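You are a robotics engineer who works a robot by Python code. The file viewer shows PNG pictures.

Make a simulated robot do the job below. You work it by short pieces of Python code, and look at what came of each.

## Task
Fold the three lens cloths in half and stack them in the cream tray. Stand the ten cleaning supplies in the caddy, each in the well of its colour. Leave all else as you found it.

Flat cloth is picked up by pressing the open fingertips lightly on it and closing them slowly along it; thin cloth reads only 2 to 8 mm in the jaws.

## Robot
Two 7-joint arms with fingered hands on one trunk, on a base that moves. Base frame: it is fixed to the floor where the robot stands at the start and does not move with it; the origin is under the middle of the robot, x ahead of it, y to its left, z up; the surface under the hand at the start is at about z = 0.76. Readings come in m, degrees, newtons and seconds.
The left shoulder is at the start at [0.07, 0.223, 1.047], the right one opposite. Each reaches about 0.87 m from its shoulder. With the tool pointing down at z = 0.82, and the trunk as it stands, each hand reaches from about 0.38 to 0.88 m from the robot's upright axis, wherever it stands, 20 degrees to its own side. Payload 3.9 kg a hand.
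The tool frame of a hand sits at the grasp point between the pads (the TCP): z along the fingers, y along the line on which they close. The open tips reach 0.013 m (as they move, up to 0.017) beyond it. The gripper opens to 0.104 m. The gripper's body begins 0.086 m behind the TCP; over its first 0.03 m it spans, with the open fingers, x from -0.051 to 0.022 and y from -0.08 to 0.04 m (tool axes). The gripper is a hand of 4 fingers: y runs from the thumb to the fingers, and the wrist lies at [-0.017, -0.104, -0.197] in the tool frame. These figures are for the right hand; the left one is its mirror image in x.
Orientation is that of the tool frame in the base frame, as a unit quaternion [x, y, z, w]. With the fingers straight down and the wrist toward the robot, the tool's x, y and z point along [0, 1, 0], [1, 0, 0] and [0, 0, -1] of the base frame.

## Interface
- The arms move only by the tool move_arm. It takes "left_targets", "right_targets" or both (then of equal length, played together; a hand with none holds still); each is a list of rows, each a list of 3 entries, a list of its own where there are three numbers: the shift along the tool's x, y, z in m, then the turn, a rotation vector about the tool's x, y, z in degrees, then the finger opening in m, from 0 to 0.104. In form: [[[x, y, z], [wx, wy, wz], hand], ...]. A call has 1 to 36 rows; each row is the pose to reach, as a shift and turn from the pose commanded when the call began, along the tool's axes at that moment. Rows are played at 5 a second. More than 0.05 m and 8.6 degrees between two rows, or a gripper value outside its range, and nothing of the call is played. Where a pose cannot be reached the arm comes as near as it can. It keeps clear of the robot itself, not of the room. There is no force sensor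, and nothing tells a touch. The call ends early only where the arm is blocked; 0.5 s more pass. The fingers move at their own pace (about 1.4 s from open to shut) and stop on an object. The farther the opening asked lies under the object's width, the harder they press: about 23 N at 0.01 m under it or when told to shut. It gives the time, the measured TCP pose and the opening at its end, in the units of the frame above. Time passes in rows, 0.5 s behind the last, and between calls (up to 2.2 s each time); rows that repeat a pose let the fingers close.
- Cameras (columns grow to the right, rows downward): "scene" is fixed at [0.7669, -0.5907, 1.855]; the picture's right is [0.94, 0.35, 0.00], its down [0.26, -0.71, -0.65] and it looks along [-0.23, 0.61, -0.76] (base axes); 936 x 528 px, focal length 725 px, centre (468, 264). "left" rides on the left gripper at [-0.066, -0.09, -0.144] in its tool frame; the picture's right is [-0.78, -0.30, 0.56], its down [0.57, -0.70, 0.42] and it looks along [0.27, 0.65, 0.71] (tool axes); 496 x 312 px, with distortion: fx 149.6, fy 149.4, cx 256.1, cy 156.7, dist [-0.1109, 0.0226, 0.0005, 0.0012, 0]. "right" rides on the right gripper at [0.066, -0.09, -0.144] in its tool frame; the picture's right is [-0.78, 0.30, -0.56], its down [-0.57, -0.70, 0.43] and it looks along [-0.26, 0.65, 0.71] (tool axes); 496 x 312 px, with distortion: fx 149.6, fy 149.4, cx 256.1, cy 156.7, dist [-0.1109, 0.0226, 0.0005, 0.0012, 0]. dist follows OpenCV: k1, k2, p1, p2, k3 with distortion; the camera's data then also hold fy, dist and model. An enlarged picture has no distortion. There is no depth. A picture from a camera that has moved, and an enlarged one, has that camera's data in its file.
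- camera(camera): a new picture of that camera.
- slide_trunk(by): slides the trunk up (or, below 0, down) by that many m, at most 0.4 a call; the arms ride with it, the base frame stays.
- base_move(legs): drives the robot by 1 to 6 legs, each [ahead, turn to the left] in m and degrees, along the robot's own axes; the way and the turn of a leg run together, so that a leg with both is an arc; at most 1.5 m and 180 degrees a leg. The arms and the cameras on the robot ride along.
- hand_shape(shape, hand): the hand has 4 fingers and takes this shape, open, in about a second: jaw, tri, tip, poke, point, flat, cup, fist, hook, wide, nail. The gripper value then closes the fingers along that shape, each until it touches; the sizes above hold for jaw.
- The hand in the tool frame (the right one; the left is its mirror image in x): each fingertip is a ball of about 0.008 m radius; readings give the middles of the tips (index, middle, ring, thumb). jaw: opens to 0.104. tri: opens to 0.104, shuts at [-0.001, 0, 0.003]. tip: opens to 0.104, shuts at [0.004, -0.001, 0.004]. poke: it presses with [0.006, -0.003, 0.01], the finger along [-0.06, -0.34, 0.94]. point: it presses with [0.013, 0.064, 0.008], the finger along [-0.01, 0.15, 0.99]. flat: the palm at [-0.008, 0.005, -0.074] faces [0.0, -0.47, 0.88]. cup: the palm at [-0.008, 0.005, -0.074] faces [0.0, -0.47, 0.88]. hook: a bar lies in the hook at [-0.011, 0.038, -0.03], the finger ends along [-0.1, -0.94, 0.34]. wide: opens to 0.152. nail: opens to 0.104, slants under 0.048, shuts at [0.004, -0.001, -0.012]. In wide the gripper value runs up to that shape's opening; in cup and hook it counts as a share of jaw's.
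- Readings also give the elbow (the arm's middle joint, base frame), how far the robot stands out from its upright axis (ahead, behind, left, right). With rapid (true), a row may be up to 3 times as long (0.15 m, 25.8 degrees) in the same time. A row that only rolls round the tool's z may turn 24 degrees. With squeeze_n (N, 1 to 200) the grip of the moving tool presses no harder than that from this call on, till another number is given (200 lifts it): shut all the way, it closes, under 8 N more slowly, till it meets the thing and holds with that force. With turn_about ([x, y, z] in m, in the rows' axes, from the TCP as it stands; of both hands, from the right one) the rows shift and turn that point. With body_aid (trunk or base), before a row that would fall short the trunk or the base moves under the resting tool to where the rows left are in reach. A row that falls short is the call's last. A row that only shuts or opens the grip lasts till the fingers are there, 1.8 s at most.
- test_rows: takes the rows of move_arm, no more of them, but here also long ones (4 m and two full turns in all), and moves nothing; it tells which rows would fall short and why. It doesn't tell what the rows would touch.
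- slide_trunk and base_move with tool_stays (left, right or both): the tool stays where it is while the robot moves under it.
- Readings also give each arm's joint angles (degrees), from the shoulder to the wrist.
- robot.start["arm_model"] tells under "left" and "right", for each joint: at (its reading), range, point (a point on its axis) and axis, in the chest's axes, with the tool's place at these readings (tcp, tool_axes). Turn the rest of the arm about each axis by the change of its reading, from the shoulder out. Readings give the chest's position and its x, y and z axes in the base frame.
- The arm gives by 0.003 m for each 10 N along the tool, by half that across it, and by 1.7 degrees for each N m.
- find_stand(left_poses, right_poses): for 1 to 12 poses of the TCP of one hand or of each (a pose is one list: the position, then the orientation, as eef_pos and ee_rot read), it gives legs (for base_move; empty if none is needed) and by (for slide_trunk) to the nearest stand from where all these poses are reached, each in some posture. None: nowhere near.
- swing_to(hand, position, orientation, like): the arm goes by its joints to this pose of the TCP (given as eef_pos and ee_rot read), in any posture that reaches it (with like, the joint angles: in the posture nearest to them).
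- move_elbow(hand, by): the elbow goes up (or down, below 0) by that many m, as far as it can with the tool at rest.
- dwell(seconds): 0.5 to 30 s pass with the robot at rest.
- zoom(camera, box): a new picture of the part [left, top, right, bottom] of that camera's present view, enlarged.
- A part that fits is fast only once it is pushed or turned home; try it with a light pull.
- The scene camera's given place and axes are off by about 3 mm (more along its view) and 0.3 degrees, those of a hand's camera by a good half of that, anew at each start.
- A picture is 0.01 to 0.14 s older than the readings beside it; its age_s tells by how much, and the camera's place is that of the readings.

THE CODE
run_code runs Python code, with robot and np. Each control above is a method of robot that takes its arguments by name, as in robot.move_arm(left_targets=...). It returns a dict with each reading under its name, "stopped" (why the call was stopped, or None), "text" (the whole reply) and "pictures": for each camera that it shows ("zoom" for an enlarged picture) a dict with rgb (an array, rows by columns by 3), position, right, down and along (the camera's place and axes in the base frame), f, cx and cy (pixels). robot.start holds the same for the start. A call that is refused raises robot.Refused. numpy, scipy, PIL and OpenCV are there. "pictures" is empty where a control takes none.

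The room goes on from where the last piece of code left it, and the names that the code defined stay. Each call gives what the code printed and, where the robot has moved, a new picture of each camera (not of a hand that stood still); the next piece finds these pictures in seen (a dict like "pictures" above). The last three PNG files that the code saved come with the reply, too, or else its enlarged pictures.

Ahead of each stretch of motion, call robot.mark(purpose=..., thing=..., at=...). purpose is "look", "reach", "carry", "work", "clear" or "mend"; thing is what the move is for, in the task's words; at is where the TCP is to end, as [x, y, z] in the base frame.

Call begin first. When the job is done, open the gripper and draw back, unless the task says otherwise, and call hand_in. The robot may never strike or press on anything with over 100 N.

Request:
begin()

```text
The code runs in /workdir/runs/start0.
t: 0.0
left_eef_pos: [0.4366, 0.4191, 1.0384]
left_ee_rot: [0.706, 0.708, 0.001, -0.003]
left_finger_gap: 0.1037
left_shape: jaw
left_fingertips: [[-0.0114, 0.0596, 0.0028], [0.011, 0.0598, 0.0041], [0.0351, 0.0603, 0.0001], [0.0004, -0.0597, 0.0007]]
left_joint angles: [-1.9, 75.4, 41.8, 127.7, 82.3, -98.7, 27.1]
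left_elbow: [0.0869, 0.5082, 0.993]
right_eef_pos: [0.6213, -0.0761, 0.9965]
right_ee_rot: [0.705, 0.709, -0.003, -0.001]
right_finger_gap: 0.1037
right_shape: jaw
right_fingertips: [[0.0117, 0.0591, 0.0029], [-0.0112, 0.0599, 0.0039], [-0.0348, 0.0594, 0.0002], [0.0008, -0.0595, 0.0009]]
right_joint angles: [80.5, 52.3, -47.7, 87.9, -116.6, 88.6, -133.3]
right_elbow: [0.339, -0.3659, 1.0869]
trunk travel left (down, up): [-0.5, 0.44]
robot x, y, heading: [0.0019, 0.003, -0.0]
stands out: [0.7, 0.24, 0.58, 0.44]
chest position: [0.0005, -0.0001, 1.0472]
chest axes: [[1.0, 0.0, -0.0002], [0.0, 1.0, -0.0001], [0.0002, 0.0001, 1.0]]
at 0 s; pictures: scene, right, left
```

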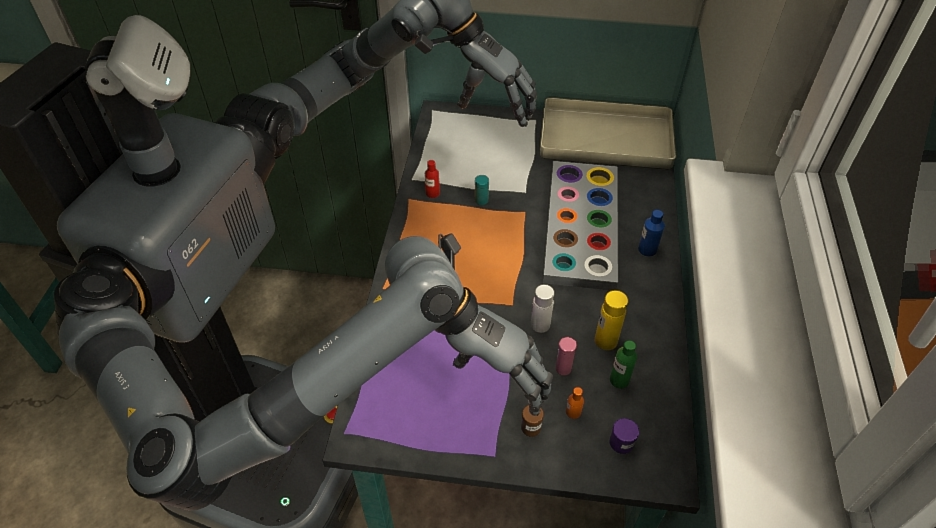

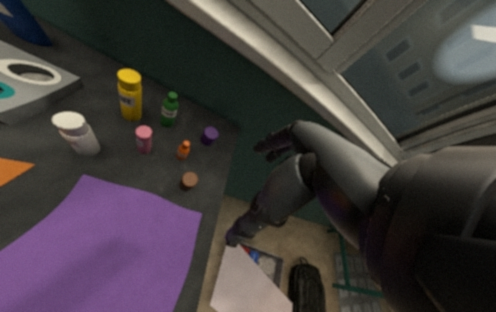

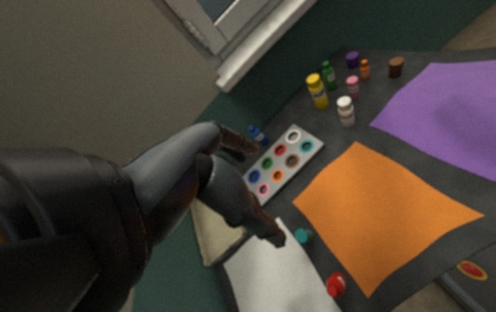

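```python
import json
s=robot.start
print(s.keys())
print(json.dumps(s['arm_model'],default=lambda x:np.asarray(x).tolist()))
for k,v in s['pictures'].items():
    print(k,{a:(b if a!='rgb' else b.shape) for a,b in v.items()})
z1=robot.zoom(camera='scene',box=[520,80,700,290])
z2=robot.zoom(camera='scene',box=[500,270,680,470])
z3=robot.zoom(camera='scene',box=[380,90,560,320])
for z in (z1,z2,z3):
    v=z['pictures']['zoom'];print({a:(b if a!='rgb' else b.shape) for a,b in v.items()})
```

```text
dict_keys(['stopped', 'text', 't', 'left_eef_pos', 'left_ee_rot', 'left_finger_gap', 'left_shape', 'left_fingertips', 'left_joint angles', 'left_elbow', 'right_eef_pos', 'right_ee_rot', 'right_finger_gap', 'right_shape', 'right_fingertips', 'right_joint angles', 'right_elbow', 'trunk travel left (down, up)', 'robot x, y, heading', 'stands out', 'chest position', 'chest axes', 'pictures', 'arm_model'])
{"left": {"at": [-1.89, 75.42, 41.8, 127.69, 82.33, -98.65, 27.09], "range": [[-66.0, 170.0], [-23.0, 147.0], [-147.0, 147.0], [2.0, 144.0], [-164.0, 164.0], [-115.0, 115.0], [-172.0, 172.0]], "point": [[0.0698, 0.1534, 0.0001], [0.0692, 0.2229, 0.0001], [0.0677, 0.3069, -0.0217], [0.0869, 0.508, -0.0541], [0.1675, 0.4846, 0.0217], [0.3323, 0.4343, 0.1884], [0.3653, 0.4346, 0.1444]], "axis": [[0.0, -0.9553, -0.2956], [0.9995, 0.0097, -0.0313], [0.0173, -0.9677, 0.2514], [0.6453, -0.1813, -0.7421], [-0.6149, 0.4531, -0.6454], [-0.363, -0.8892, -0.2784], [-0.5996, -0.0058, 0.8003]], "slides": [false, false, false, false, false, false, false], "tcp": [0.4363, 0.4189, -0.0085], "tool_axes": [[-0.0017, 1.0, 0.006], [1.0, 0.0017, -0.0028], [-0.0028, 0.006, -1.0]]}, "right": {"at": [80.48, 52.32, -47.7, 87.89, -116.62, 88.56, -133.28], "range": [[-66.0, 170.0], [-23.0, 147.0], [-147.0,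 147.0], [2.0, 144.0], [-164.0, 164.0], [-115.0, 115.0], [-172.0, 172.0]], "point": [[0.0698, -0.1536, 0.0001], [0.0901, -0.2181, 0.0164], [0.1601, -0.2693, 0.02], [0.3391, -0.3662, 0.0398], [0.4237, -0.3049, 0.0831], [0.5175, -0.0935, 0.1465], [0.5504, -0.0933, 0.1025]], "axis": [[0.0, -0.9554, 0.2954], [-0.1652, -0.2914, -0.9422], [0.8066, -0.5897, 0.0409], [-0.2598, -0.2914, 0.9206], [0.5604, 0.7309, 0.3895], [-0.5866, 0.6823, -0.4363], [0.5985, 0.0023, -0.8011]], "slides": [false, false, false, false, false, false, false], "tcp": [0.621, -0.0763, -0.0505], "tool_axes": [[-0.005, 1.0, -0.0009], [1.0, 0.005, -0.0041], [-0.0041, -0.0009, -1.0]]}}
scene {'position': array([ 0.7669, -0.5907,  1.855 ]), 'right': array([0.9378, 0.3472, 0.    ]), 'down': array([ 0.2634, -0.7114, -0.6515]), 'along': array([-0.2262,  0.611 , -0.7586]), 'f': 725.3, 'cx': 468.0, 'cy': 264.0, 'age_s': 0.047, 'rgb': (528, 936, 3)}
right {'position': array([ 0.5316, -0.01  ,  1.1403]), 'right': array([ 0.3025, -0.7734,  0.5571]), 'down': array([-0.7007, -0.5767, -0.4201]), 'along': array([ 0.6461, -0.2633, -0.7164]), 'f': 149.6, 'cx': 256.1, 'cy': 156.7, 'fy': 149.4, 'dist': array([-0.1109,  0.0226,  0.0005,  0.0012,  0.    ]), 'model': 'radial', 'age_s': 0.042, 'rgb': (312, 496, 3)}
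left {'position': array([0.3462, 0.3531, 1.182 ]), 'right': array([-0.2968, -0.7736, -0.5599]), 'down': array([-0.7038,  0.5735, -0.4193]), 'along': array([ 0.6454,  0.2696, -0.7147]), 'f': 149.6, 'cx': 256.1, 'cy': 156.7, 'fy': 149.4, 'dist': array([-0.1109,  0.0226,  0.0005,  0.0012,  0.    ]), 'model': 'radial', 'age_s': 0.027, 'rgb': (312, 496, 3)}
{'position': array([ 0.7669, -0.5907,  1.855 ]), 'right': array([0.9378, 0.3472, 0.    ]), 'down': array([ 0.2634, -0.7114, -0.6515]), 'along': array([-0.2262,  0.611 , -0.7586]), 'f': 1823.7, 'cx': 111.0, 'cy': 462.6, 'age_s': 0.047, 'rgb': (528, 936, 3)}
{'position': array([ 0.7669, -0.5907,  1.855 ]), 'right': array([0.9378, 0.3472, 0.    ]), 'down': array([ 0.2634, -0.7114, -0.6515]), 'along': array([-0.2262,  0.611 , -0.7586]), 'f': 1914.9, 'cx': 145.9, 'cy': -15.8, 'age_s': 0.047, 'rgb': (528, 936, 3)}
{'position': array([ 0.7669, -0.5907,  1.855 ]), 'right': array([0.9378, 0.3472, 0.    ]), 'down': array([ 0.2634, -0.7114, -0.6515]), 'along': array([-0.2262,  0.611 , -0.7586]), 'f': 1665.1, 'cx': 463.4, 'cy': 399.4, 'age_s': 0.047, 'rgb': (528, 936, 3)}
at 0 s; pictures: 002_zoom.png, 003_zoom.png, 004_zoom.png
```

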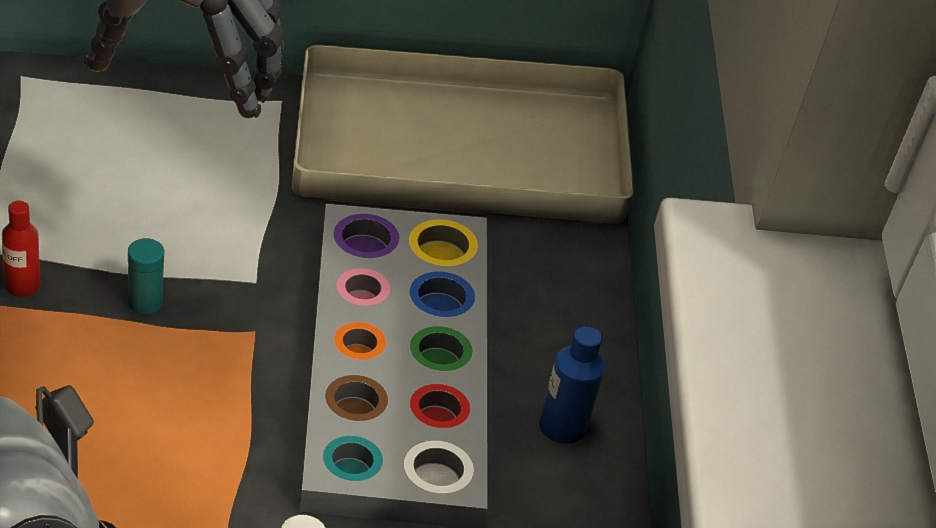

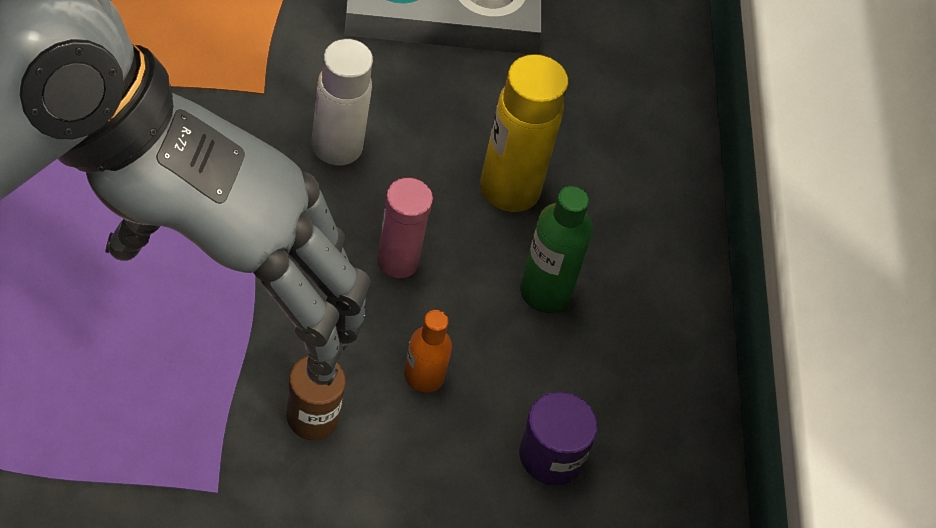

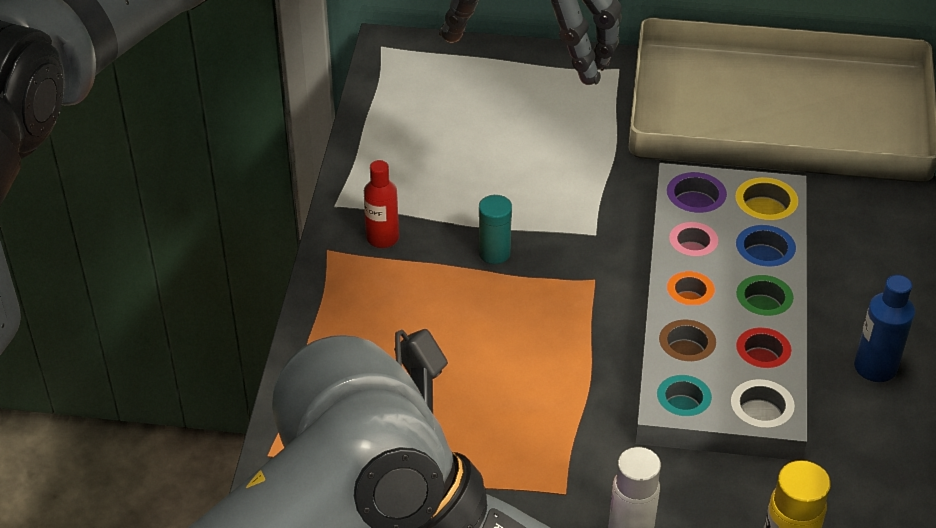

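```python
import cv2
from PIL import Image, ImageDraw
from scipy.spatial.transform import Rotation as R, Slerp
def ray(p,u,v):
    if 'dist' in p and p.get('dist') is not None and np.any(np.abs(p['dist'])>0):
        K=np.array([[p['f'],0,p['cx']],[0,p.get('fy',p['f']),p['cy']],[0,0,1.]])
        xy=cv2.undistortPointsIter(np.array([[[u,v]]],float),K,np.array(p['dist'],float),None,None,(3,100,1e-9))[0,0]
    else: xy=((u-p['cx'])/p['f'],(v-p['cy'])/p['f'])
    d=np.array(p['right'])*xy[0]+np.array(p['down'])*xy[1]+np.array(p['along'])
    return d/np.linalg.norm(d)
def hit(p,u,v,z=0.76):
    d=ray(p,u,v);o=np.array(p['position']);return o+d*(z-o[2])/d[2]
def proj(p,X):
    X=np.atleast_2d(X)-p['position']
    x=X@p['right'];y=X@p['down'];z=X@p['along'];x=x/z;y=y/z
    if 'dist' in p and p.get('dist') is not None:
        k1,k2,p1,p2,k3=p['dist'];r2=x*x+y*y;g=1+k1*r2+k2*r2**2+k3*r2**3
        x,y=x*g+2*p1*x*y+p2*(r2+2*x*x),y*g+p1*(r2+2*y*y)+2*p2*x*y
    return np.stack([p['cx']+p['f']*x,p['cy']+p.get('fy',p['f'])*y],1)
def tri(obs):
    A=np.zeros((3,3));b=np.zeros(3)
    for p,u,v in obs:
        d=ray(p,u,v);M=np.eye(3)-np.outer(d,d);A+=M;b+=M@p['position']
    X=np.linalg.solve(A,b)
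    return X,[np.linalg.norm(np.cross(X-p['position'],ray(p,u,v))) for p,u,v in obs]
def topdown(p,x0,x1,y0,y1,z=0.76,res=0.001,grid=0.05):
    # up = +x, left = +y
    xs=np.arange(x1,x0,-res);ys=np.arange(y1,y0,-res)
    Y,X=np.meshgrid(ys,xs)
    P=np.stack([X.ravel(),Y.ravel(),np.full(X.size,z)],1)
    uv=proj(p,P).astype(np.float32).reshape(X.shape+(2,))
    im=cv2.remap(p['rgb'],uv[...,0]-0.5,uv[...,1]-0.5,cv2.INTER_CUBIC)
    im=Image.fromarray(im);d=ImageDraw.Draw(im,'RGBA')
    if grid:
        for x in np.arange(np.ceil(x0/grid)*grid,x1,grid):
            r=(x1-x)/res;d.line([(0,r),(im.width,r)],fill=(255,255,255,60));d.text((2,r),'%.2f'%x,fill=(255,255,0))
        for y in np.arange(np.ceil(y0/grid)*grid,y1,grid):
            c=(y1-y)/res;d.line([(c,0),(c,im.height)],fill=(255,255,255,60));d.text((c,2),'%.2f'%y,fill=(255,255,0))
    return im
def zoom(cam,box): return robot.zoom(camera=cam,box=list(map(int,box)))['pictures']['zoom']
def save(p,name,scale=1):
    im=Image.fromarray(p['rgb'] if isinstance(p,dict) else p)
    if scale!=1: im=im.resize((int(im.width*scale),int(im.height*scale)),Image.BICUBIC)
    im.save(name)
S0=s['pictures']['scene'];L0=s['pictures']['left'];R0=s['pictures']['right']
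topdown(S0,0.2,1.05,-0.5,0.85).save('top.png')
zl=zoom('left',[220,30,496,312]);zr=zoom('right',[0,0,260,240])
save(zl,'zl.png',2);save(zr,'zr.png',2)
print(zl['rgb'].shape)
```

```text
(312, 496, 3)
at 0 s; pictures: top.png, zl.png, zr.png
```

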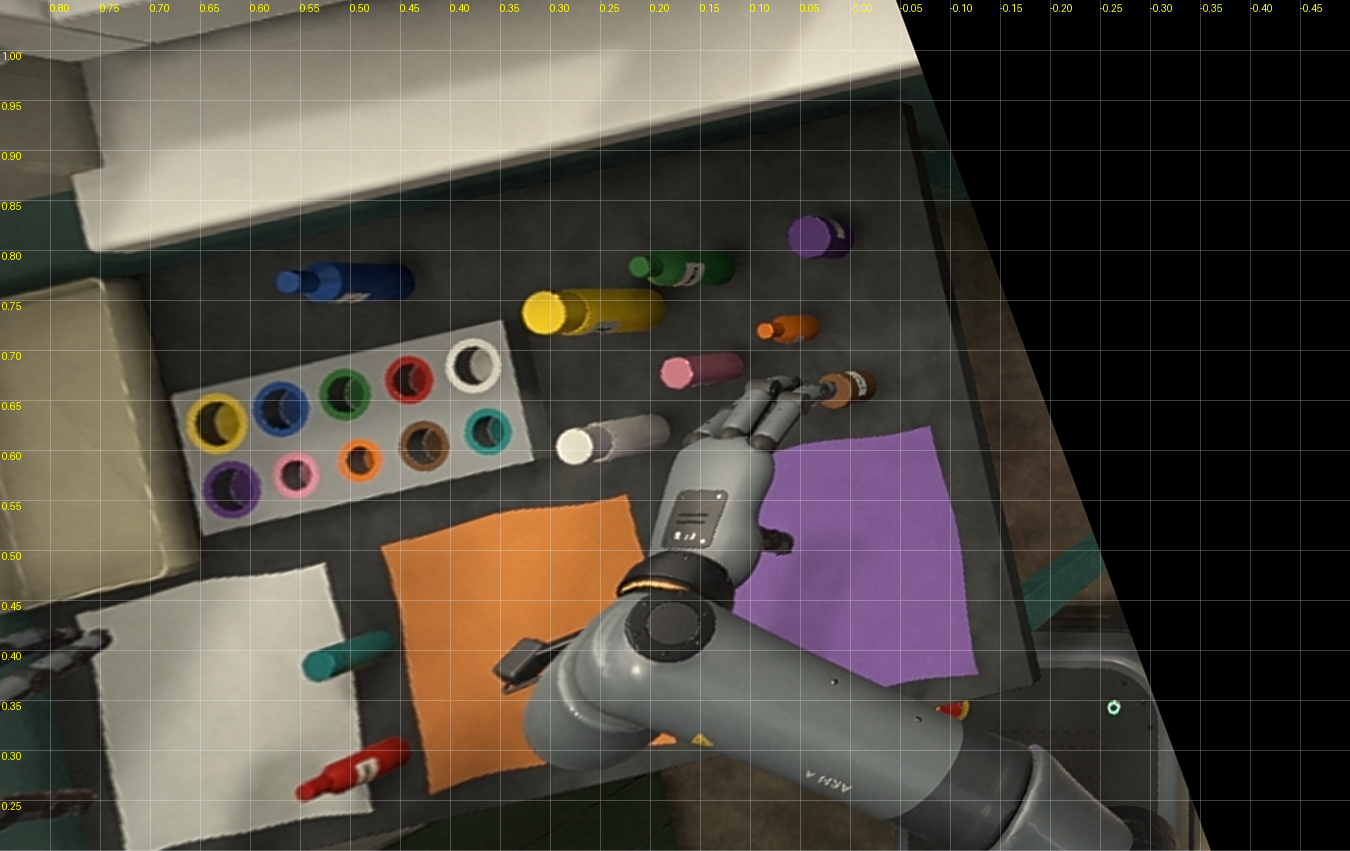

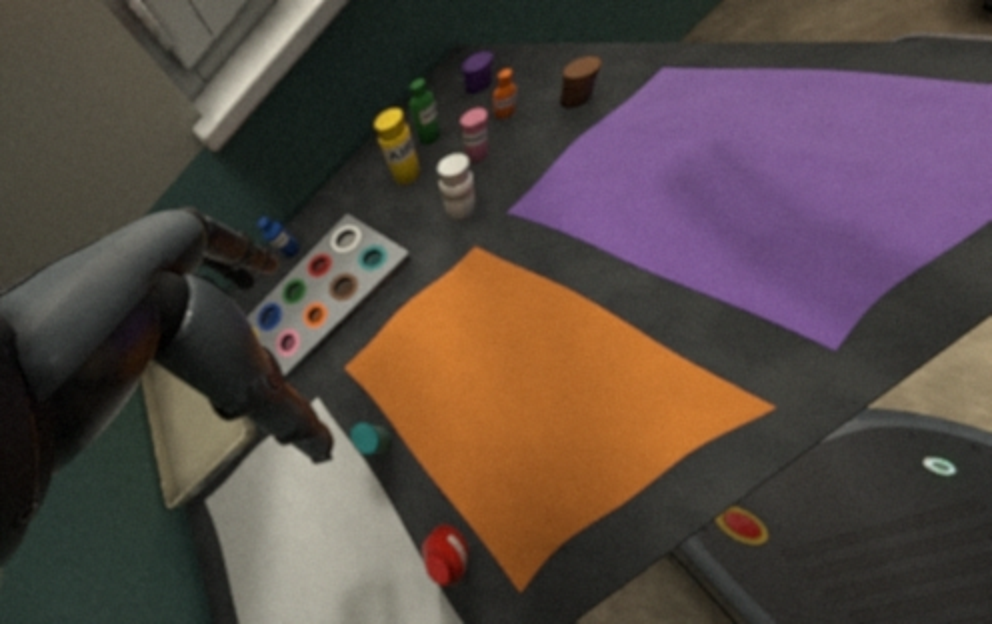

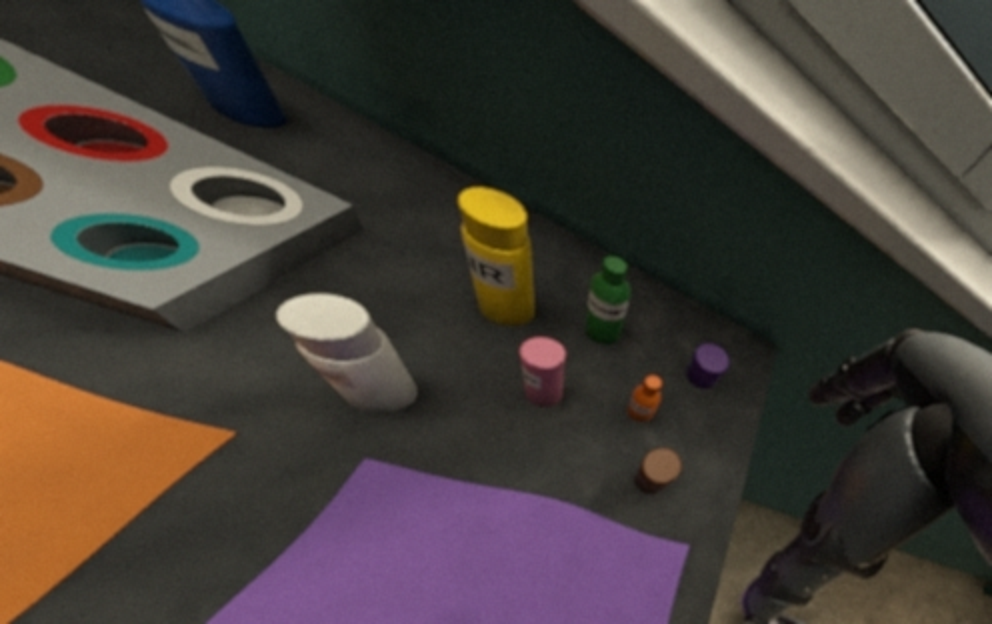

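```python
Z1,Z2,Z3=[z['pictures']['zoom'] for z in (z1,z2,z3)]
print('orange far-left', tri([(Z3,595,280.5),(zl,345/2,369/2)]))
print('orange far-right',tri([(Z3,566,493),(zl,476/2,246/2),(zr,236/2,433/2)]), tri([(Z2,265,93),(zr,236/2,433/2)]))
print('orange near-left',tri([(Z3,328,250.5),(zl,522/2,593/2)]))
print('purple far-right',tri([(Z2,218,492),(zl,663/2,67/2),(zr,689/2,546/2)]))
print('white far-right',tri([(Z3,596.5,235),(zl,317/2,397/2)]))
print('caddy corner',tri([(Z1,487,508),(zr,354/2,205/2),(zl,347/2,214/2)]))
print('caddy corner',tri([(Z1,302,491),(zr,155/2,308/2),(zl,410/2,252/2)]))
print('teal well',tri([(Z1,353,458),(zr,125/2,241/2),(zl,373/2,257/2)]))
print('white well',tri([(Z1,439,467),(zr,236/2,196/2),(zl,347/2,238/2)]))
ZA=zoom('scene',[520,275,676,363]);ZB=zoom('scene',[500,360,680,462]);ZC=zoom('scene',[400,140,556,228])
```

```text
orange far-left (array([0.50075528, 0.46774106, 0.75703846]), [np.float64(0.0043919251200709), np.float64(0.004391925120071091)])
orange far-right (array([0.55241665, 0.22136093, 0.76040858]), [np.float64(0.004274558870806123), np.float64(0.0020411910731667495), np.float64(0.002253578111174466)]) (array([0.55275514, 0.23141592, 0.74603017]), [np.float64(0.0029408625478001497), np.float64(0.0029408625477999944)])
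orange near-left (array([0.25649737, 0.41177174, 0.76824738]), [np.float64(0.004409641119744382), np.float64(0.0044096411197444025)])
purple far-right (array([ 0.62270611, -0.07985397,  0.75865217]), [np.float64(0.0023605606380976), np.float64(0.0006583974099429626), np.float64(0.0021333310575510182)])
white far-right (array([0.48475051, 0.52582014, 0.75773136]), [np.float64(0.00375457221378443), np.float64(0.003754572213784223)])
caddy corner (array([0.72812816, 0.32726205, 0.78136577]), [np.float64(0.0034790496311738984), np.float64(0.0009360812207427089), np.float64(0.00292880879048563)])
caddy corner (array([0.59047841, 0.29350073, 0.78283463]), [np.float64(0.004598911866446903), np.float64(0.0009616038969975839), np.float64(0.004177435454692088)])
teal well (array([0.61770075, 0.33858022, 0.78393904]), [np.float64(0.004992805619958713), np.float64(0.0027508905484898405), np.float64(0.0032808269884688967)])
white well (array([0.68181537, 0.35357175, 0.78258518]), [np.float64(0.005543471815054847), np.float64(0.0033399748289715805), np.float64(0.004123212837673444)])
at 0 s; pictures: 007_zoom.png, 008_zoom.png, 009_zoom.png
```

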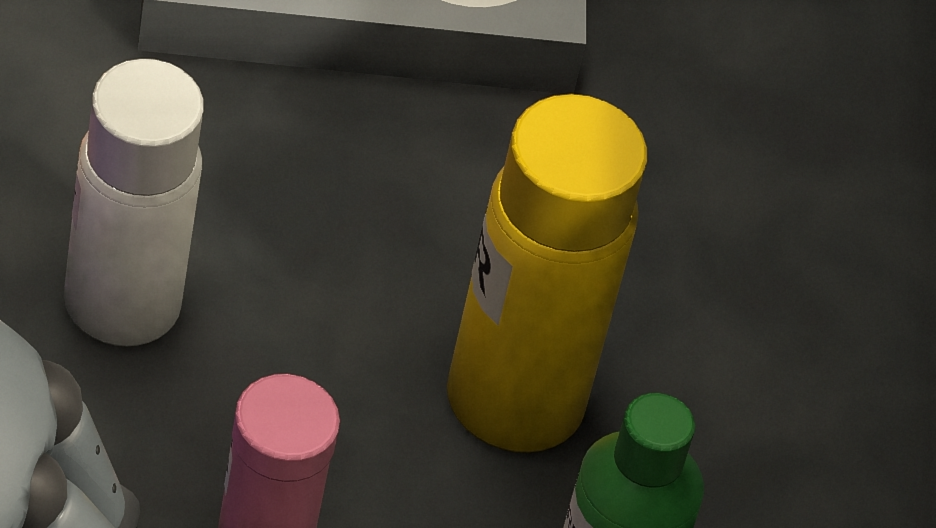

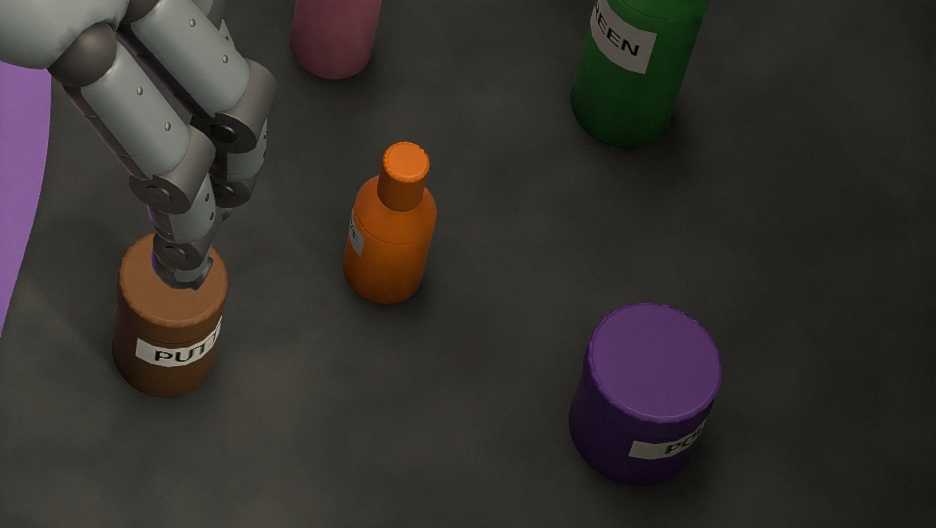

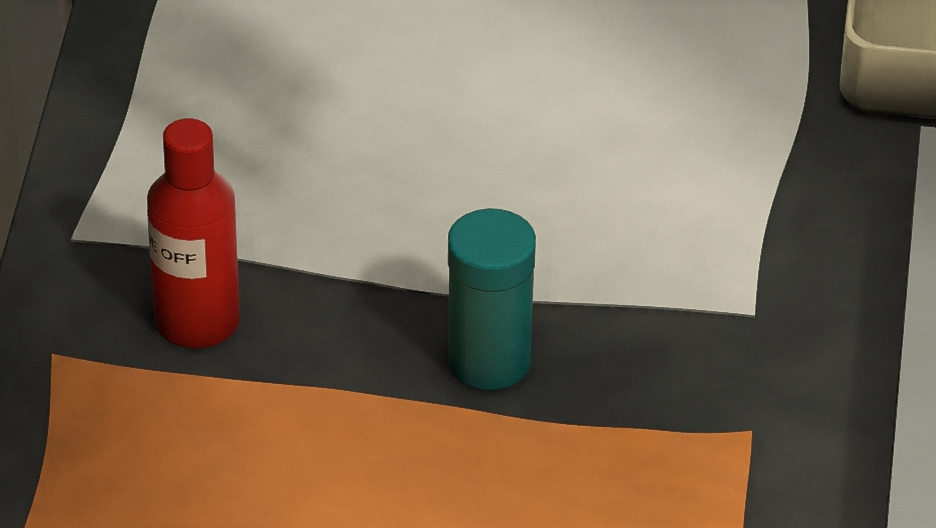

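```python
ZD=zoom('scene',[520,150,676,238]);ZE=zoom('scene',[520,200,676,288]);ZF=zoom('scene',[520,320,676,408])
```

```text
at 0 s; pictures: 010_zoom.png, 011_zoom.png, 012_zoom.png
```

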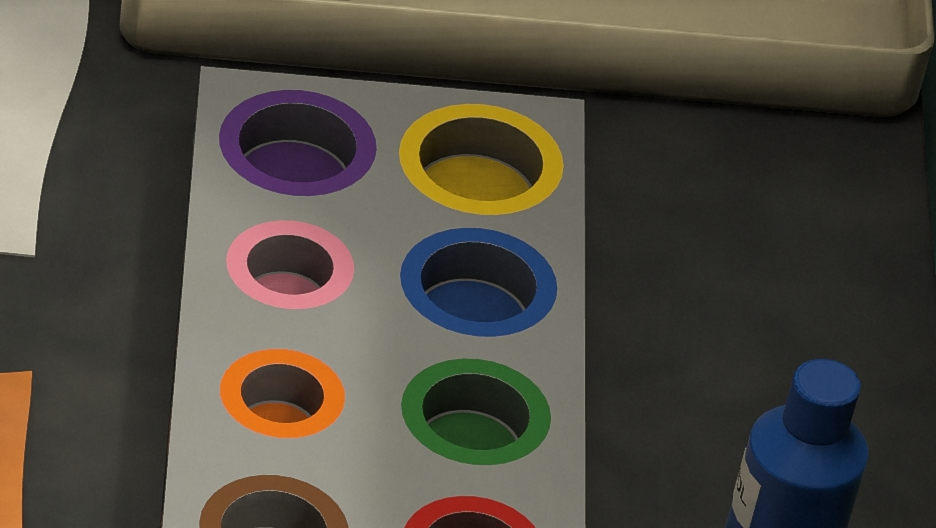

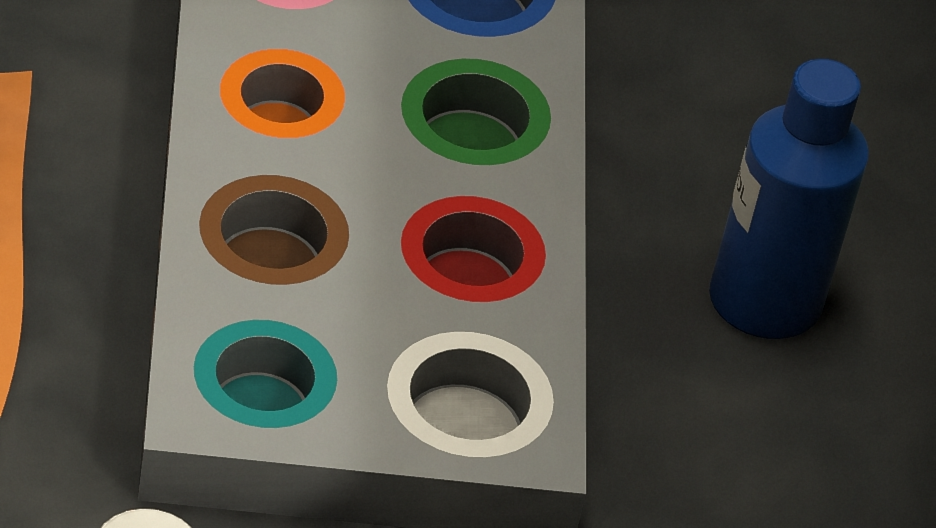

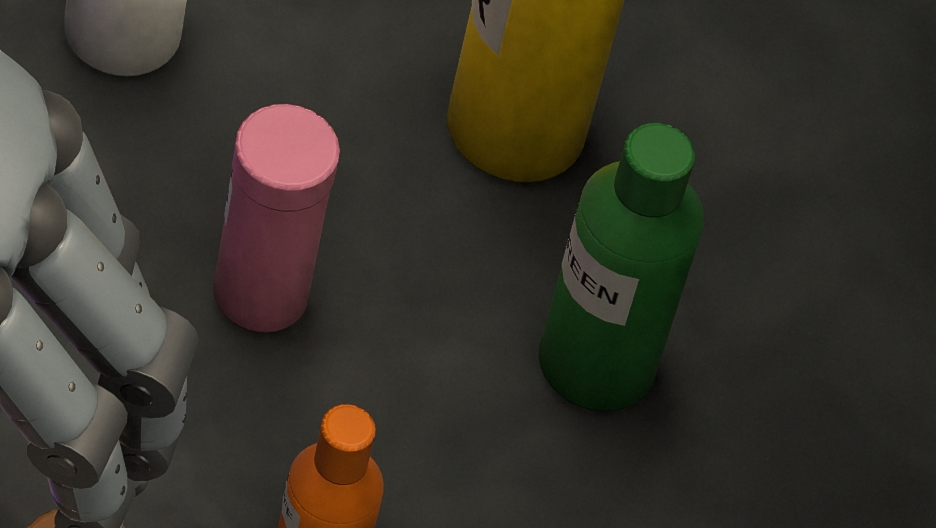

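```python
from scipy.optimize import least_squares
def circ(c,r,z,n=200):
    a=np.linspace(0,2*np.pi,n);return np.stack([c[0]+r*np.cos(a),c[1]+r*np.sin(a),np.full(n,z)],1)
def fit_bottle(pb,base,pt,top,zt=0.76):
    # base: (left x, right x, bottom y) ; top: bbox (l,t,r,b)
    X0=hit(pb,(base[0]+base[1])/2,base[2]-0.4*(base[1]-base[0]),zt)
    def res(q):
        u=proj(pb,circ(q[:2],q[2],zt+0.001));w=proj(pt,circ(q[:2],q[3],zt+q[4]-0.0005))
        return [u[:,0].min()-base[0],(u[:,0].max()-base[1])*0.3,u[:,1].max()-base[2],w[:,0].min()-top[0],w[:,1].min()-top[1],w[:,0].max()-top[2],(w[:,1].max()-top[3])*0.3]
    o=least_squares(res,[X0[0],X0[1],0.018,0.015,0.08]);return o.x,o.fun
bd={'white':(ZA,(65,183,346),ZA,(92,59,203,146)),
'yellow':(ZA,(448,587,451),ZA,(511,94,647,202)),
'pink':(ZF,(215,310,331),ZF,(236,104,340,191)),
'green':(ZF,(540,657,410),ZF,(624,123,694,181)),
'orange':(ZB,(344,425,302),ZB,(383,142,429,182)),
'brown':(ZB,(113,215,395),ZB,(119,232,228,327)),
'purple':(ZB,(569,702,483),ZB,(587,303,721,422)),
'red':(ZC,(154,240,348),ZC,(164,118,213,153)),
'teal':(ZC,(450,532,388),ZC,(448,208,536,270)),
'blue':(ZE,(710,826,337),ZE,(794,59,860,107))}
B={}
for k,v in bd.items():
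    q,f=fit_bottle(*v);B[k]=q;print(k,np.round(q,4),np.round(f,1))
def fit_ring(p,bb,z):
    X0=hit(p,(bb[0]+bb[2])/2,(bb[1]+bb[3])/2,z)
    def res(q):
        w=proj(p,circ(q[:2],q[2],z));return [w[:,0].min()-bb[0],w[:,1].min()-bb[1],w[:,0].max()-bb[2],w[:,1].max()-bb[3]]
    o=least_squares(res,[X0[0],X0[1],0.02]);return o.x,o.fun
# caddy height from vertical edge
Pb=hit(ZE,139,499,0.76)
for z in (0.782,0.784,0.785,0.786,0.788): print(z,proj(ZE,[Pb[0],Pb[1],z]))
wd={'purple':(ZD,(239,103,356,182),(219,90,377,196)),'yellow':(ZD,(419,117,543,201),(399,104,564,215)),'pink':(ZD,(247,235,334,295),(226,220,355,309)),'blue':(ZD,(421,242,537,322),(400,228,558,337)),
'orange':(ZE,(241,63,324,123),(220,49,345,138)),'green':(ZE,(422,73,530,150),(401,58,551,165)),'brown':(ZE,(221,190,328,269),(199,175,350,285)),'red':(ZE,(422,211,524,286),(401,195,546,302)),'teal':(ZE,(216,336,315,411),(194,320,337,428)),'white':(ZE,(410,348,531,440),(387,332,554,457))}
W={}
for k,(p,a,b) in wd.items():
    q,f=fit_ring(p,a,0.785);q2,f2=fit_ring(p,b,0.785);W[k]=np.r_[(q[:2]+q2[:2])/2,q[2]];print(k,np.round(q,4),np.round(q2,4),'clear',round(q[2]-B[k][2],4))
```

```text
white [0.6182 0.1977 0.0178 0.0162 0.0991] [-0.3 -0.8 -0.1  0.2  0.1  0.3 -0. ]
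yellow [0.7407 0.2052 0.0208 0.0191 0.1235] [-0.2 -0.4 -0.1  0.   0.2  0.2 -0.3]
pink [0.6839 0.1206 0.0137 0.0146 0.0764] [-0.2 -0.5 -0.1  0.1  0.1  0.2 -0.2]
green [0.7819 0.1316 0.0166 0.0095 0.1087] [-0.4 -0.8 -0.2  0.2  0.2  0.4 -0. ]
orange [0.7225 0.0438 0.0128 0.0072 0.0675] [-0.3 -0.8 -0.1  0.2  0.1  0.3  0. ]
brown [ 0.6641 -0.0093  0.0164  0.017   0.0462] [ 0.   0.   0.   0.1 -0.2 -0.2  0.5]
purple [0.8114 0.0175 0.0205 0.0205 0.0414] [-0.6 -1.  -0.3  0.4  0.1  0.4  0.5]
red [0.2987 0.4547 0.0157 0.0085 0.0889] [ 0.1  0.4 -0.  -0.2  0.2  0.  -0.6]
teal [0.4051 0.4709 0.0143 0.0154 0.0605] [-0.2 -0.7 -0.   0.1  0.2  0.3 -0.5]
blue [0.7683 0.4543 0.0192 0.0104 0.103 ] [-0.1 -0.3 -0.1  0.   0.2  0.2 -0.4]
0.782 [[144.46295111 455.57277717]]
0.784 [[144.96005614 451.5803601 ]]
0.785 [[145.20901489 449.58088887]]
0.786 [[145.45824507 447.57923777]]
0.788 [[145.95752146 443.56938168]]
purple [0.5653 0.5909 0.0211] [0.5654 0.5909 0.0285] clear 0.0007
yellow [0.6298 0.6055 0.0223] [0.6299 0.6054 0.0296] clear 0.0015
pink [0.5797 0.5281 0.0153] [0.5796 0.5284 0.0227] clear 0.0015
blue [0.6441 0.5429 0.0202] [0.6441 0.5427 0.0276] clear 0.0011
orange [0.5937 0.4658 0.0143] [0.5937 0.4657 0.0214] clear 0.0015
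green [0.6582 0.4803 0.0184] [0.6581 0.4804 0.0255] clear 0.0018
brown [0.608  0.4031 0.0179] [0.608  0.403  0.0251] clear 0.0015
red [0.6723 0.4177 0.0169] [0.6724 0.4179 0.024 ] clear 0.0011
teal [0.6221 0.3405 0.016 ] [0.6221 0.3404 0.0231] clear 0.0017
white [0.6866 0.3551 0.0195] [0.6866 0.3551 0.0267] clear 0.0017
at 0 s; pictures: none, as the robot has not moved
```

```python
a=hit(S0,324,464);b=hit(S0,697,507);c=hit(S0,425,101);d=hit(S0,675,118)
print(a,b,c,d,np.degrees(np.arctan2(*(b-a)[[1,0]])),np.degrees(np.arctan2(*(c-a)[[1,0]])))
ZG=zoom('scene',[530,85,690,175]);ZH=zoom('scene',[180,300,460,528]);ZI=zoom('scene',[200,0,560,300])
```

```text
[ 0.37038046 -0.18701129  0.76      ] [ 0.94416351 -0.05010301  0.76      ] [0.15697418 0.75132791 0.76      ] [0.74670162 0.89841779 0.76      ] 13.420208389368739 102.81282258362978
at 0 s; pictures: 013_zoom.png, 014_zoom.png, 015_zoom.png
```

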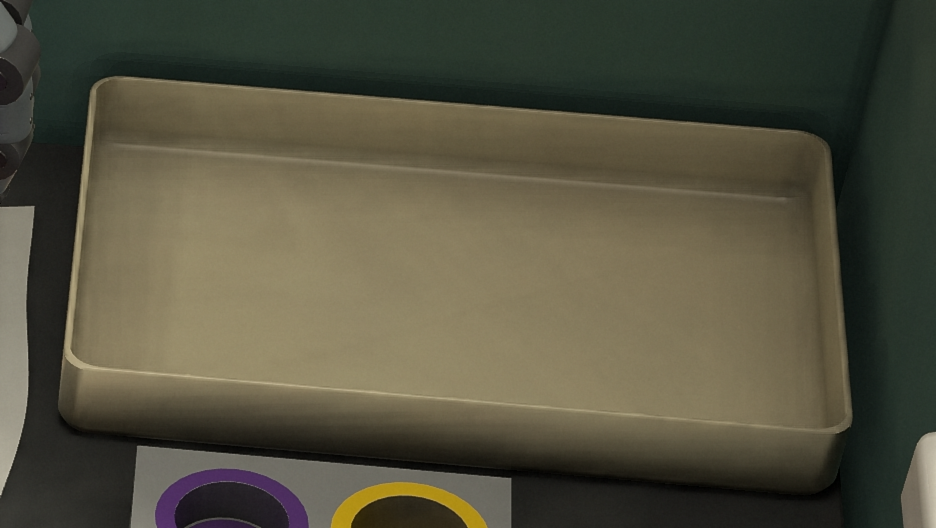

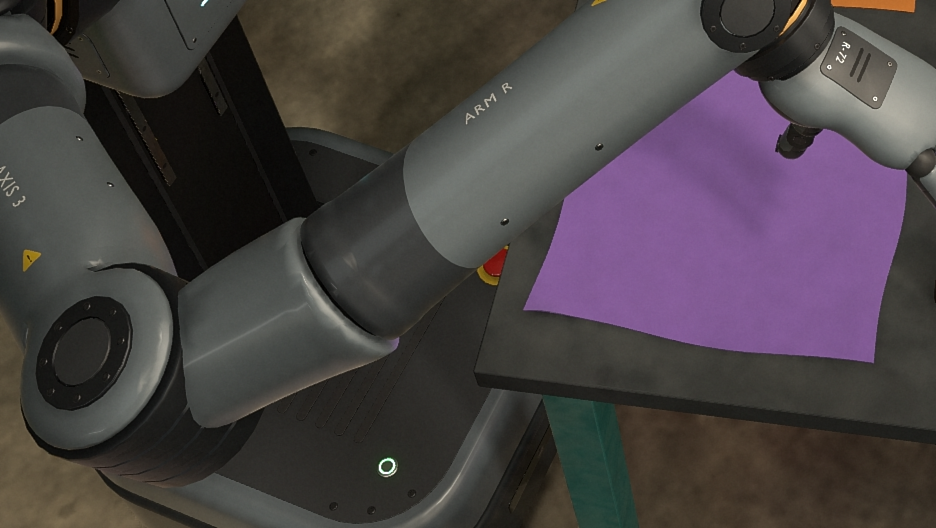

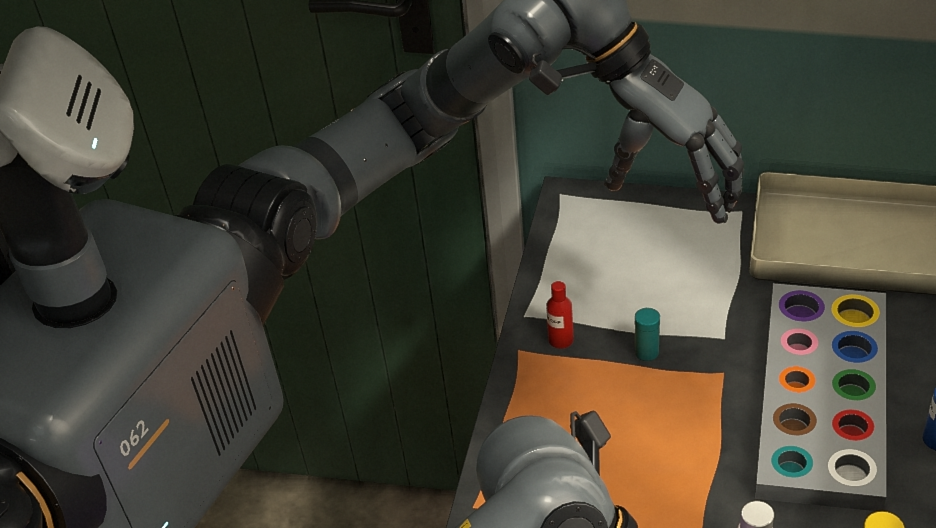

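```python
TH=np.radians(12.8);U=np.array([np.cos(TH),np.sin(TH),0]);V=np.array([-np.sin(TH),np.cos(TH),0]);Zv=np.array([0,0,1.])
def uv(P): P=np.asarray(P,float);return np.round(np.array([P[...,0]*U[0]+P[...,1]*U[1],P[...,0]*V[0]+P[...,1]*V[1],P[...,2]]).T,4)
def xyz(u,v,z): return u*U+v*V+z*Zv
print('table',uv([a,b,c,d]))
pb=hit(ZG,450,460,0.76);print('tray foot',uv(pb))
for z in (0.79,0.795,0.80,0.805):
    print(z,[uv(hit(ZG,*q,z)).tolist() for q in [(450,402),(450,102),(79,220),(841,280)]])
print('door foot',uv(hit(ZI,250,469,0)),uv(hit(ZI,450,490,0)))
print('door handle',[uv(hit(ZI,312,8,z)).tolist() for z in (0.95,1.0,1.05)])
print('wall corner',uv(hit(ZG,841,260,0.76)))
print('white',uv([hit(ZC,71,240),hit(ZC,755,315),hit(ZG,34,206),hit(Z3,381.5,47)]))
print('orange',uv([hit(ZC,52,354),hit(ZC,752,431),hit(Z2,265,93),hit(zl,776/2,408/2)]))
print('purple',uv([hit(ZH,524,310),hit(ZH,874,362),hit(zl,508/2,212/2),hit(zr,365/2,459/2),hit(zl,836/2,350/2)]))
for k in B: print(k,uv([B[k][0],B[k][1],B[k][4]]),uv([W[k][0],W[k][1],0]))
for z in (0.88,0.9,0.92,0.95): print('sill',z,uv([hit(S0,688,160,z),hit(S0,727,527,z)]).tolist())
print('sill corner',tri([(Z1,665,198),(zl,194/2,130/2)]))
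for z in (0.2,0.3,0.4): print('base',z,[np.round(hit(ZH,*q,z),3).tolist() for q in [(400,527),(300,128),(540,400),(100,480)]])
print('leg',uv(hit(ZH,545,398,0.70)),uv(hit(ZH,612,404,0.70)))
```

```text
table [[ 0.3197 -0.2644  0.76  ]
 [ 0.9096 -0.258   0.76  ]
 [ 0.3195  0.6979  0.76  ]
 [ 0.9272  0.7107  0.76  ]]
tray foot [0.7659 0.5241 0.76  ]
0.79 [[0.7616, 0.5226, 0.79], [0.7603, 0.7102, 0.79], [0.6147, 0.6139, 0.79], [0.913, 0.6157, 0.79]]
0.795 [[0.7609, 0.5167, 0.795], [0.7596, 0.7034, 0.795], [0.6147, 0.6075, 0.795], [0.9116, 0.6093, 0.795]]
0.8 [[0.7603, 0.5107, 0.8], [0.759, 0.6965, 0.8], [0.6147, 0.6011, 0.8], [0.9102, 0.6029, 0.8]]
0.805 [[0.7596, 0.5048, 0.805], [0.7583, 0.6897, 0.805], [0.6147, 0.5947, 0.805], [0.9088, 0.5965, 0.805]]
door foot [-0.296   0.7294  0.    ] [0.094  0.7285 0.    ]
door handle [[-0.0066, 0.7746, 0.95], [0.0278, 0.6906, 1.0], [0.0623, 0.6066, 1.05]]
wall corner [0.922  0.6669 0.76  ]
white [[0.3389 0.4128 0.76  ]
 [0.5918 0.406  0.76  ]
 [0.5957 0.6589 0.76  ]
 [0.3436 0.663  0.76  ]]
orange [[0.343  0.3528 0.76  ]
 [0.5955 0.3469 0.76  ]
 [0.5923 0.0954 0.76  ]
 [0.3343 0.0981 0.76  ]]
purple [[ 0.3391 -0.2082  0.76  ]
 [ 0.5917 -0.2152  0.76  ]
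 [ 0.5897  0.0318  0.76  ]
 [ 0.5902  0.0321  0.76  ]
 [ 0.3394  0.0377  0.76  ]]
white [0.6466 0.0558 0.0991] [0.7482 0.1941 0.    ]
yellow [0.7677 0.036  0.1235] [0.7483 0.4508 0.    ]
pink [ 0.6936 -0.0339  0.0764] [0.6823 0.3867 0.    ]
green [ 0.7916 -0.0449  0.1087] [0.7482 0.3226 0.    ]
orange [ 0.7143 -0.1174  0.0675] [0.6822 0.3226 0.    ]
brown [ 0.6455 -0.1562  0.0462] [0.6822 0.2584 0.    ]
purple [ 0.7951 -0.1627  0.0414] [0.6822 0.451  0.    ]
red [0.392  0.3772 0.0889] [0.7482 0.2585 0.    ]
teal [0.4994 0.3694 0.0605] [0.6821 0.1942 0.    ]
blue [0.8498 0.2728 0.103 ] [0.7484 0.3866 0.    ]
sill 0.88 [[0.912, 0.4171, 0.88], [0.9157, -0.3344, 0.88]]
sill 0.9 [[0.9059, 0.3932, 0.9], [0.9096, -0.3428, 0.9]]
sill 0.92 [[0.8999, 0.3694, 0.92], [0.9034, -0.3513, 0.92]]
sill 0.95 [[0.8908, 0.3336, 0.95], [0.8943, -0.3639, 0.95]]
sill corner (array([0.79288573, 0.42825718, 1.03508912]), [np.float64(0.004395284809547473), np.float64(0.004395284809547741)])
base 0.2 [[0.169, -0.146, 0.2], [-0.175, 0.228, 0.2], [0.239, 0.022, 0.2], [-0.139, -0.209, 0.2]]
base 0.3 [[0.205, -0.173, 0.3], [-0.118, 0.179, 0.3], [0.271, -0.015, 0.3], [-0.084, -0.232, 0.3]]
base 0.4 [[0.241, -0.2, 0.4], [-0.061, 0.129, 0.4], [0.303, -0.052, 0.4], [-0.029, -0.255, 0.4]]
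leg [ 0.356  -0.2454  0.7   ] [ 0.4053 -0.2435  0.7   ]
at 0 s; pictures: none, as the robot has not moved
```

```python
AM=s['arm_model']
def fk(h,q):
    m=AM[h];Rm=np.eye(3);t=np.zeros(3);pts=[];axs=[]
    for i in range(7):
        p=Rm@np.array(m['point'][i])+t;ax=Rm@np.array(m['axis'][i]);ax/=np.linalg.norm(ax);pts.append(p);axs.append(ax)
        Ri=R.from_rotvec(ax*np.radians(q[i]-m['at'][i])).as_matrix()
        Rm=Ri@Rm;t=Ri@(t-p)+p
    return Rm@np.array(m['tcp'])+t,Rm@np.array(m['tool_axes']).T,np.array(pts),np.array(axs)
def ori(yaw,lean=0,roll=0):
    # yaw: tool y from table +u (deg); lean>0: wrist goes back (-y); roll>0: wrist goes to the hand's left (+x)
    R0=np.array([[0,1,0],[1,0,0],[0,0,-1.]]).T
    M=R.from_euler('z',yaw+12.8,degrees=True).as_matrix()@R0
    return M@R.from_euler('x',-lean,degrees=True).as_matrix()@R.from_euler('y',-roll,degrees=True).as_matrix()
print(np.round(ori(-12.8,20,0)@np.array([0,0,-1]),2),np.round(ori(-12.8,0,20)@np.array([0,0,-1]),2))
def chest(st):
    u,v,hd,z=st;return xyz(u,v,z),R.from_euler('z',hd+12.8,degrees=True).as_matrix()
def ik(h,P,M,st,q0,it=60,k0=0.0):
    c,C=chest(st);Pc=C.T@(P-c);Mc=C.T@M;q=np.array(q0,float);rg=np.array(AM[h]['range'])
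    for _ in range(it):
        p,m,pts,axs=fk(h,q);e=np.r_[Pc-p,0.3*R.from_matrix(Mc@m.T).as_rotvec()]
        if np.linalg.norm(e)<2e-4 and k0==0:break
        J=np.vstack([np.cross(axs,p-pts).T,0.3*axs.T]);Jp=J.T@np.linalg.inv(J@J.T+1e-4*np.eye(6))
        dq=Jp@e
        if k0: dq+=(np.eye(7)-Jp@J)@(-k0*((q-rg.mean(1))/(rg[:,1]-rg[:,0])*2)**3)
        dq*=min(1,0.25/max(np.abs(dq).max(),1e-9));q=np.clip(q+np.degrees(dq),rg[:,0]+2,rg[:,1]-2)
    p,m,pts,axs=fk(h,q);e=np.r_[Pc-p,0.3*R.from_matrix(Mc@m.T).as_rotvec()]
    return q,np.linalg.norm(e),uv(pts@C.T+c)
for h in ('left','right'):
    p,m,pts,axs=fk(h,np.zeros(7));print(h,np.round(p,3),np.round(pts,3).tolist(),np.round(axs,2).tolist())
def pose(P,M): return list(map(float,np.r_[P,R.from_matrix(M).as_quat()]))
for yl,yr,lean,roll in [(90,90,0,0),(80,75,10,10),(75,70,15,15)]:
    o=robot.find_stand(left_poses=[pose(xyz(0.67,0.655,0.785),ori(yl,lean,roll)),pose(xyz(0.67,0.5,0.9),ori(yl,lean,roll))],right_poses=[pose(xyz(0.855,0.655,0.785),ori(yr,lean,roll)),pose(xyz(0.855,0.5,0.9),ori(yr,lean,roll))])
    print(o['text'])
```

```text
[-0.34  0.    0.94] [0.   0.34 0.94]
left [ 0.035  0.268 -0.85 ] [[0.07, 0.153, 0.0], [0.07, 0.223, 0.0], [0.07, 0.223, -0.087], [0.1, 0.223, -0.289], [0.07, 0.223, -0.398], [0.07, 0.284, -0.63], [0.07, 0.284, -0.685]] [[0.0, -0.96, -0.3], [1.0, -0.0, 0.0], [-0.0, -0.0, 1.0], [-0.0, -1.0, -0.0], [-0.0, -0.0, 1.0], [-0.0, -1.0, -0.0], [-0.0, -0.0, 1.0]]
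right [ 0.035 -0.268 -0.85 ] [[0.07, -0.154, 0.0], [0.07, -0.223, 0.0], [0.07, -0.223, -0.087], [0.1, -0.223, -0.289], [0.07, -0.223, -0.398], [0.07, -0.285, -0.63], [0.07, -0.285, -0.685]] [[0.0, -0.96, 0.3], [-1.0, -0.0, -0.0], [0.0, 0.0, -1.0], [0.0, -1.0, -0.0], [-0.0, 0.0, -1.0], [0.0, -1.0, -0.0], [0.0, 0.0, -1.0]]
legs: [[0.0, 59.0], [0.4373, 0.0], [0.0, -29.0]]
by: 0.0
legs: [[0.0, 63.4], [0.3354, 0.0], [0.0, -3.4]]
by: 0.0
legs: [[0.0, 63.4], [0.3354, 0.0], [0.0, -3.4]]
by: 0.0
at 0 s; pictures: scene
```

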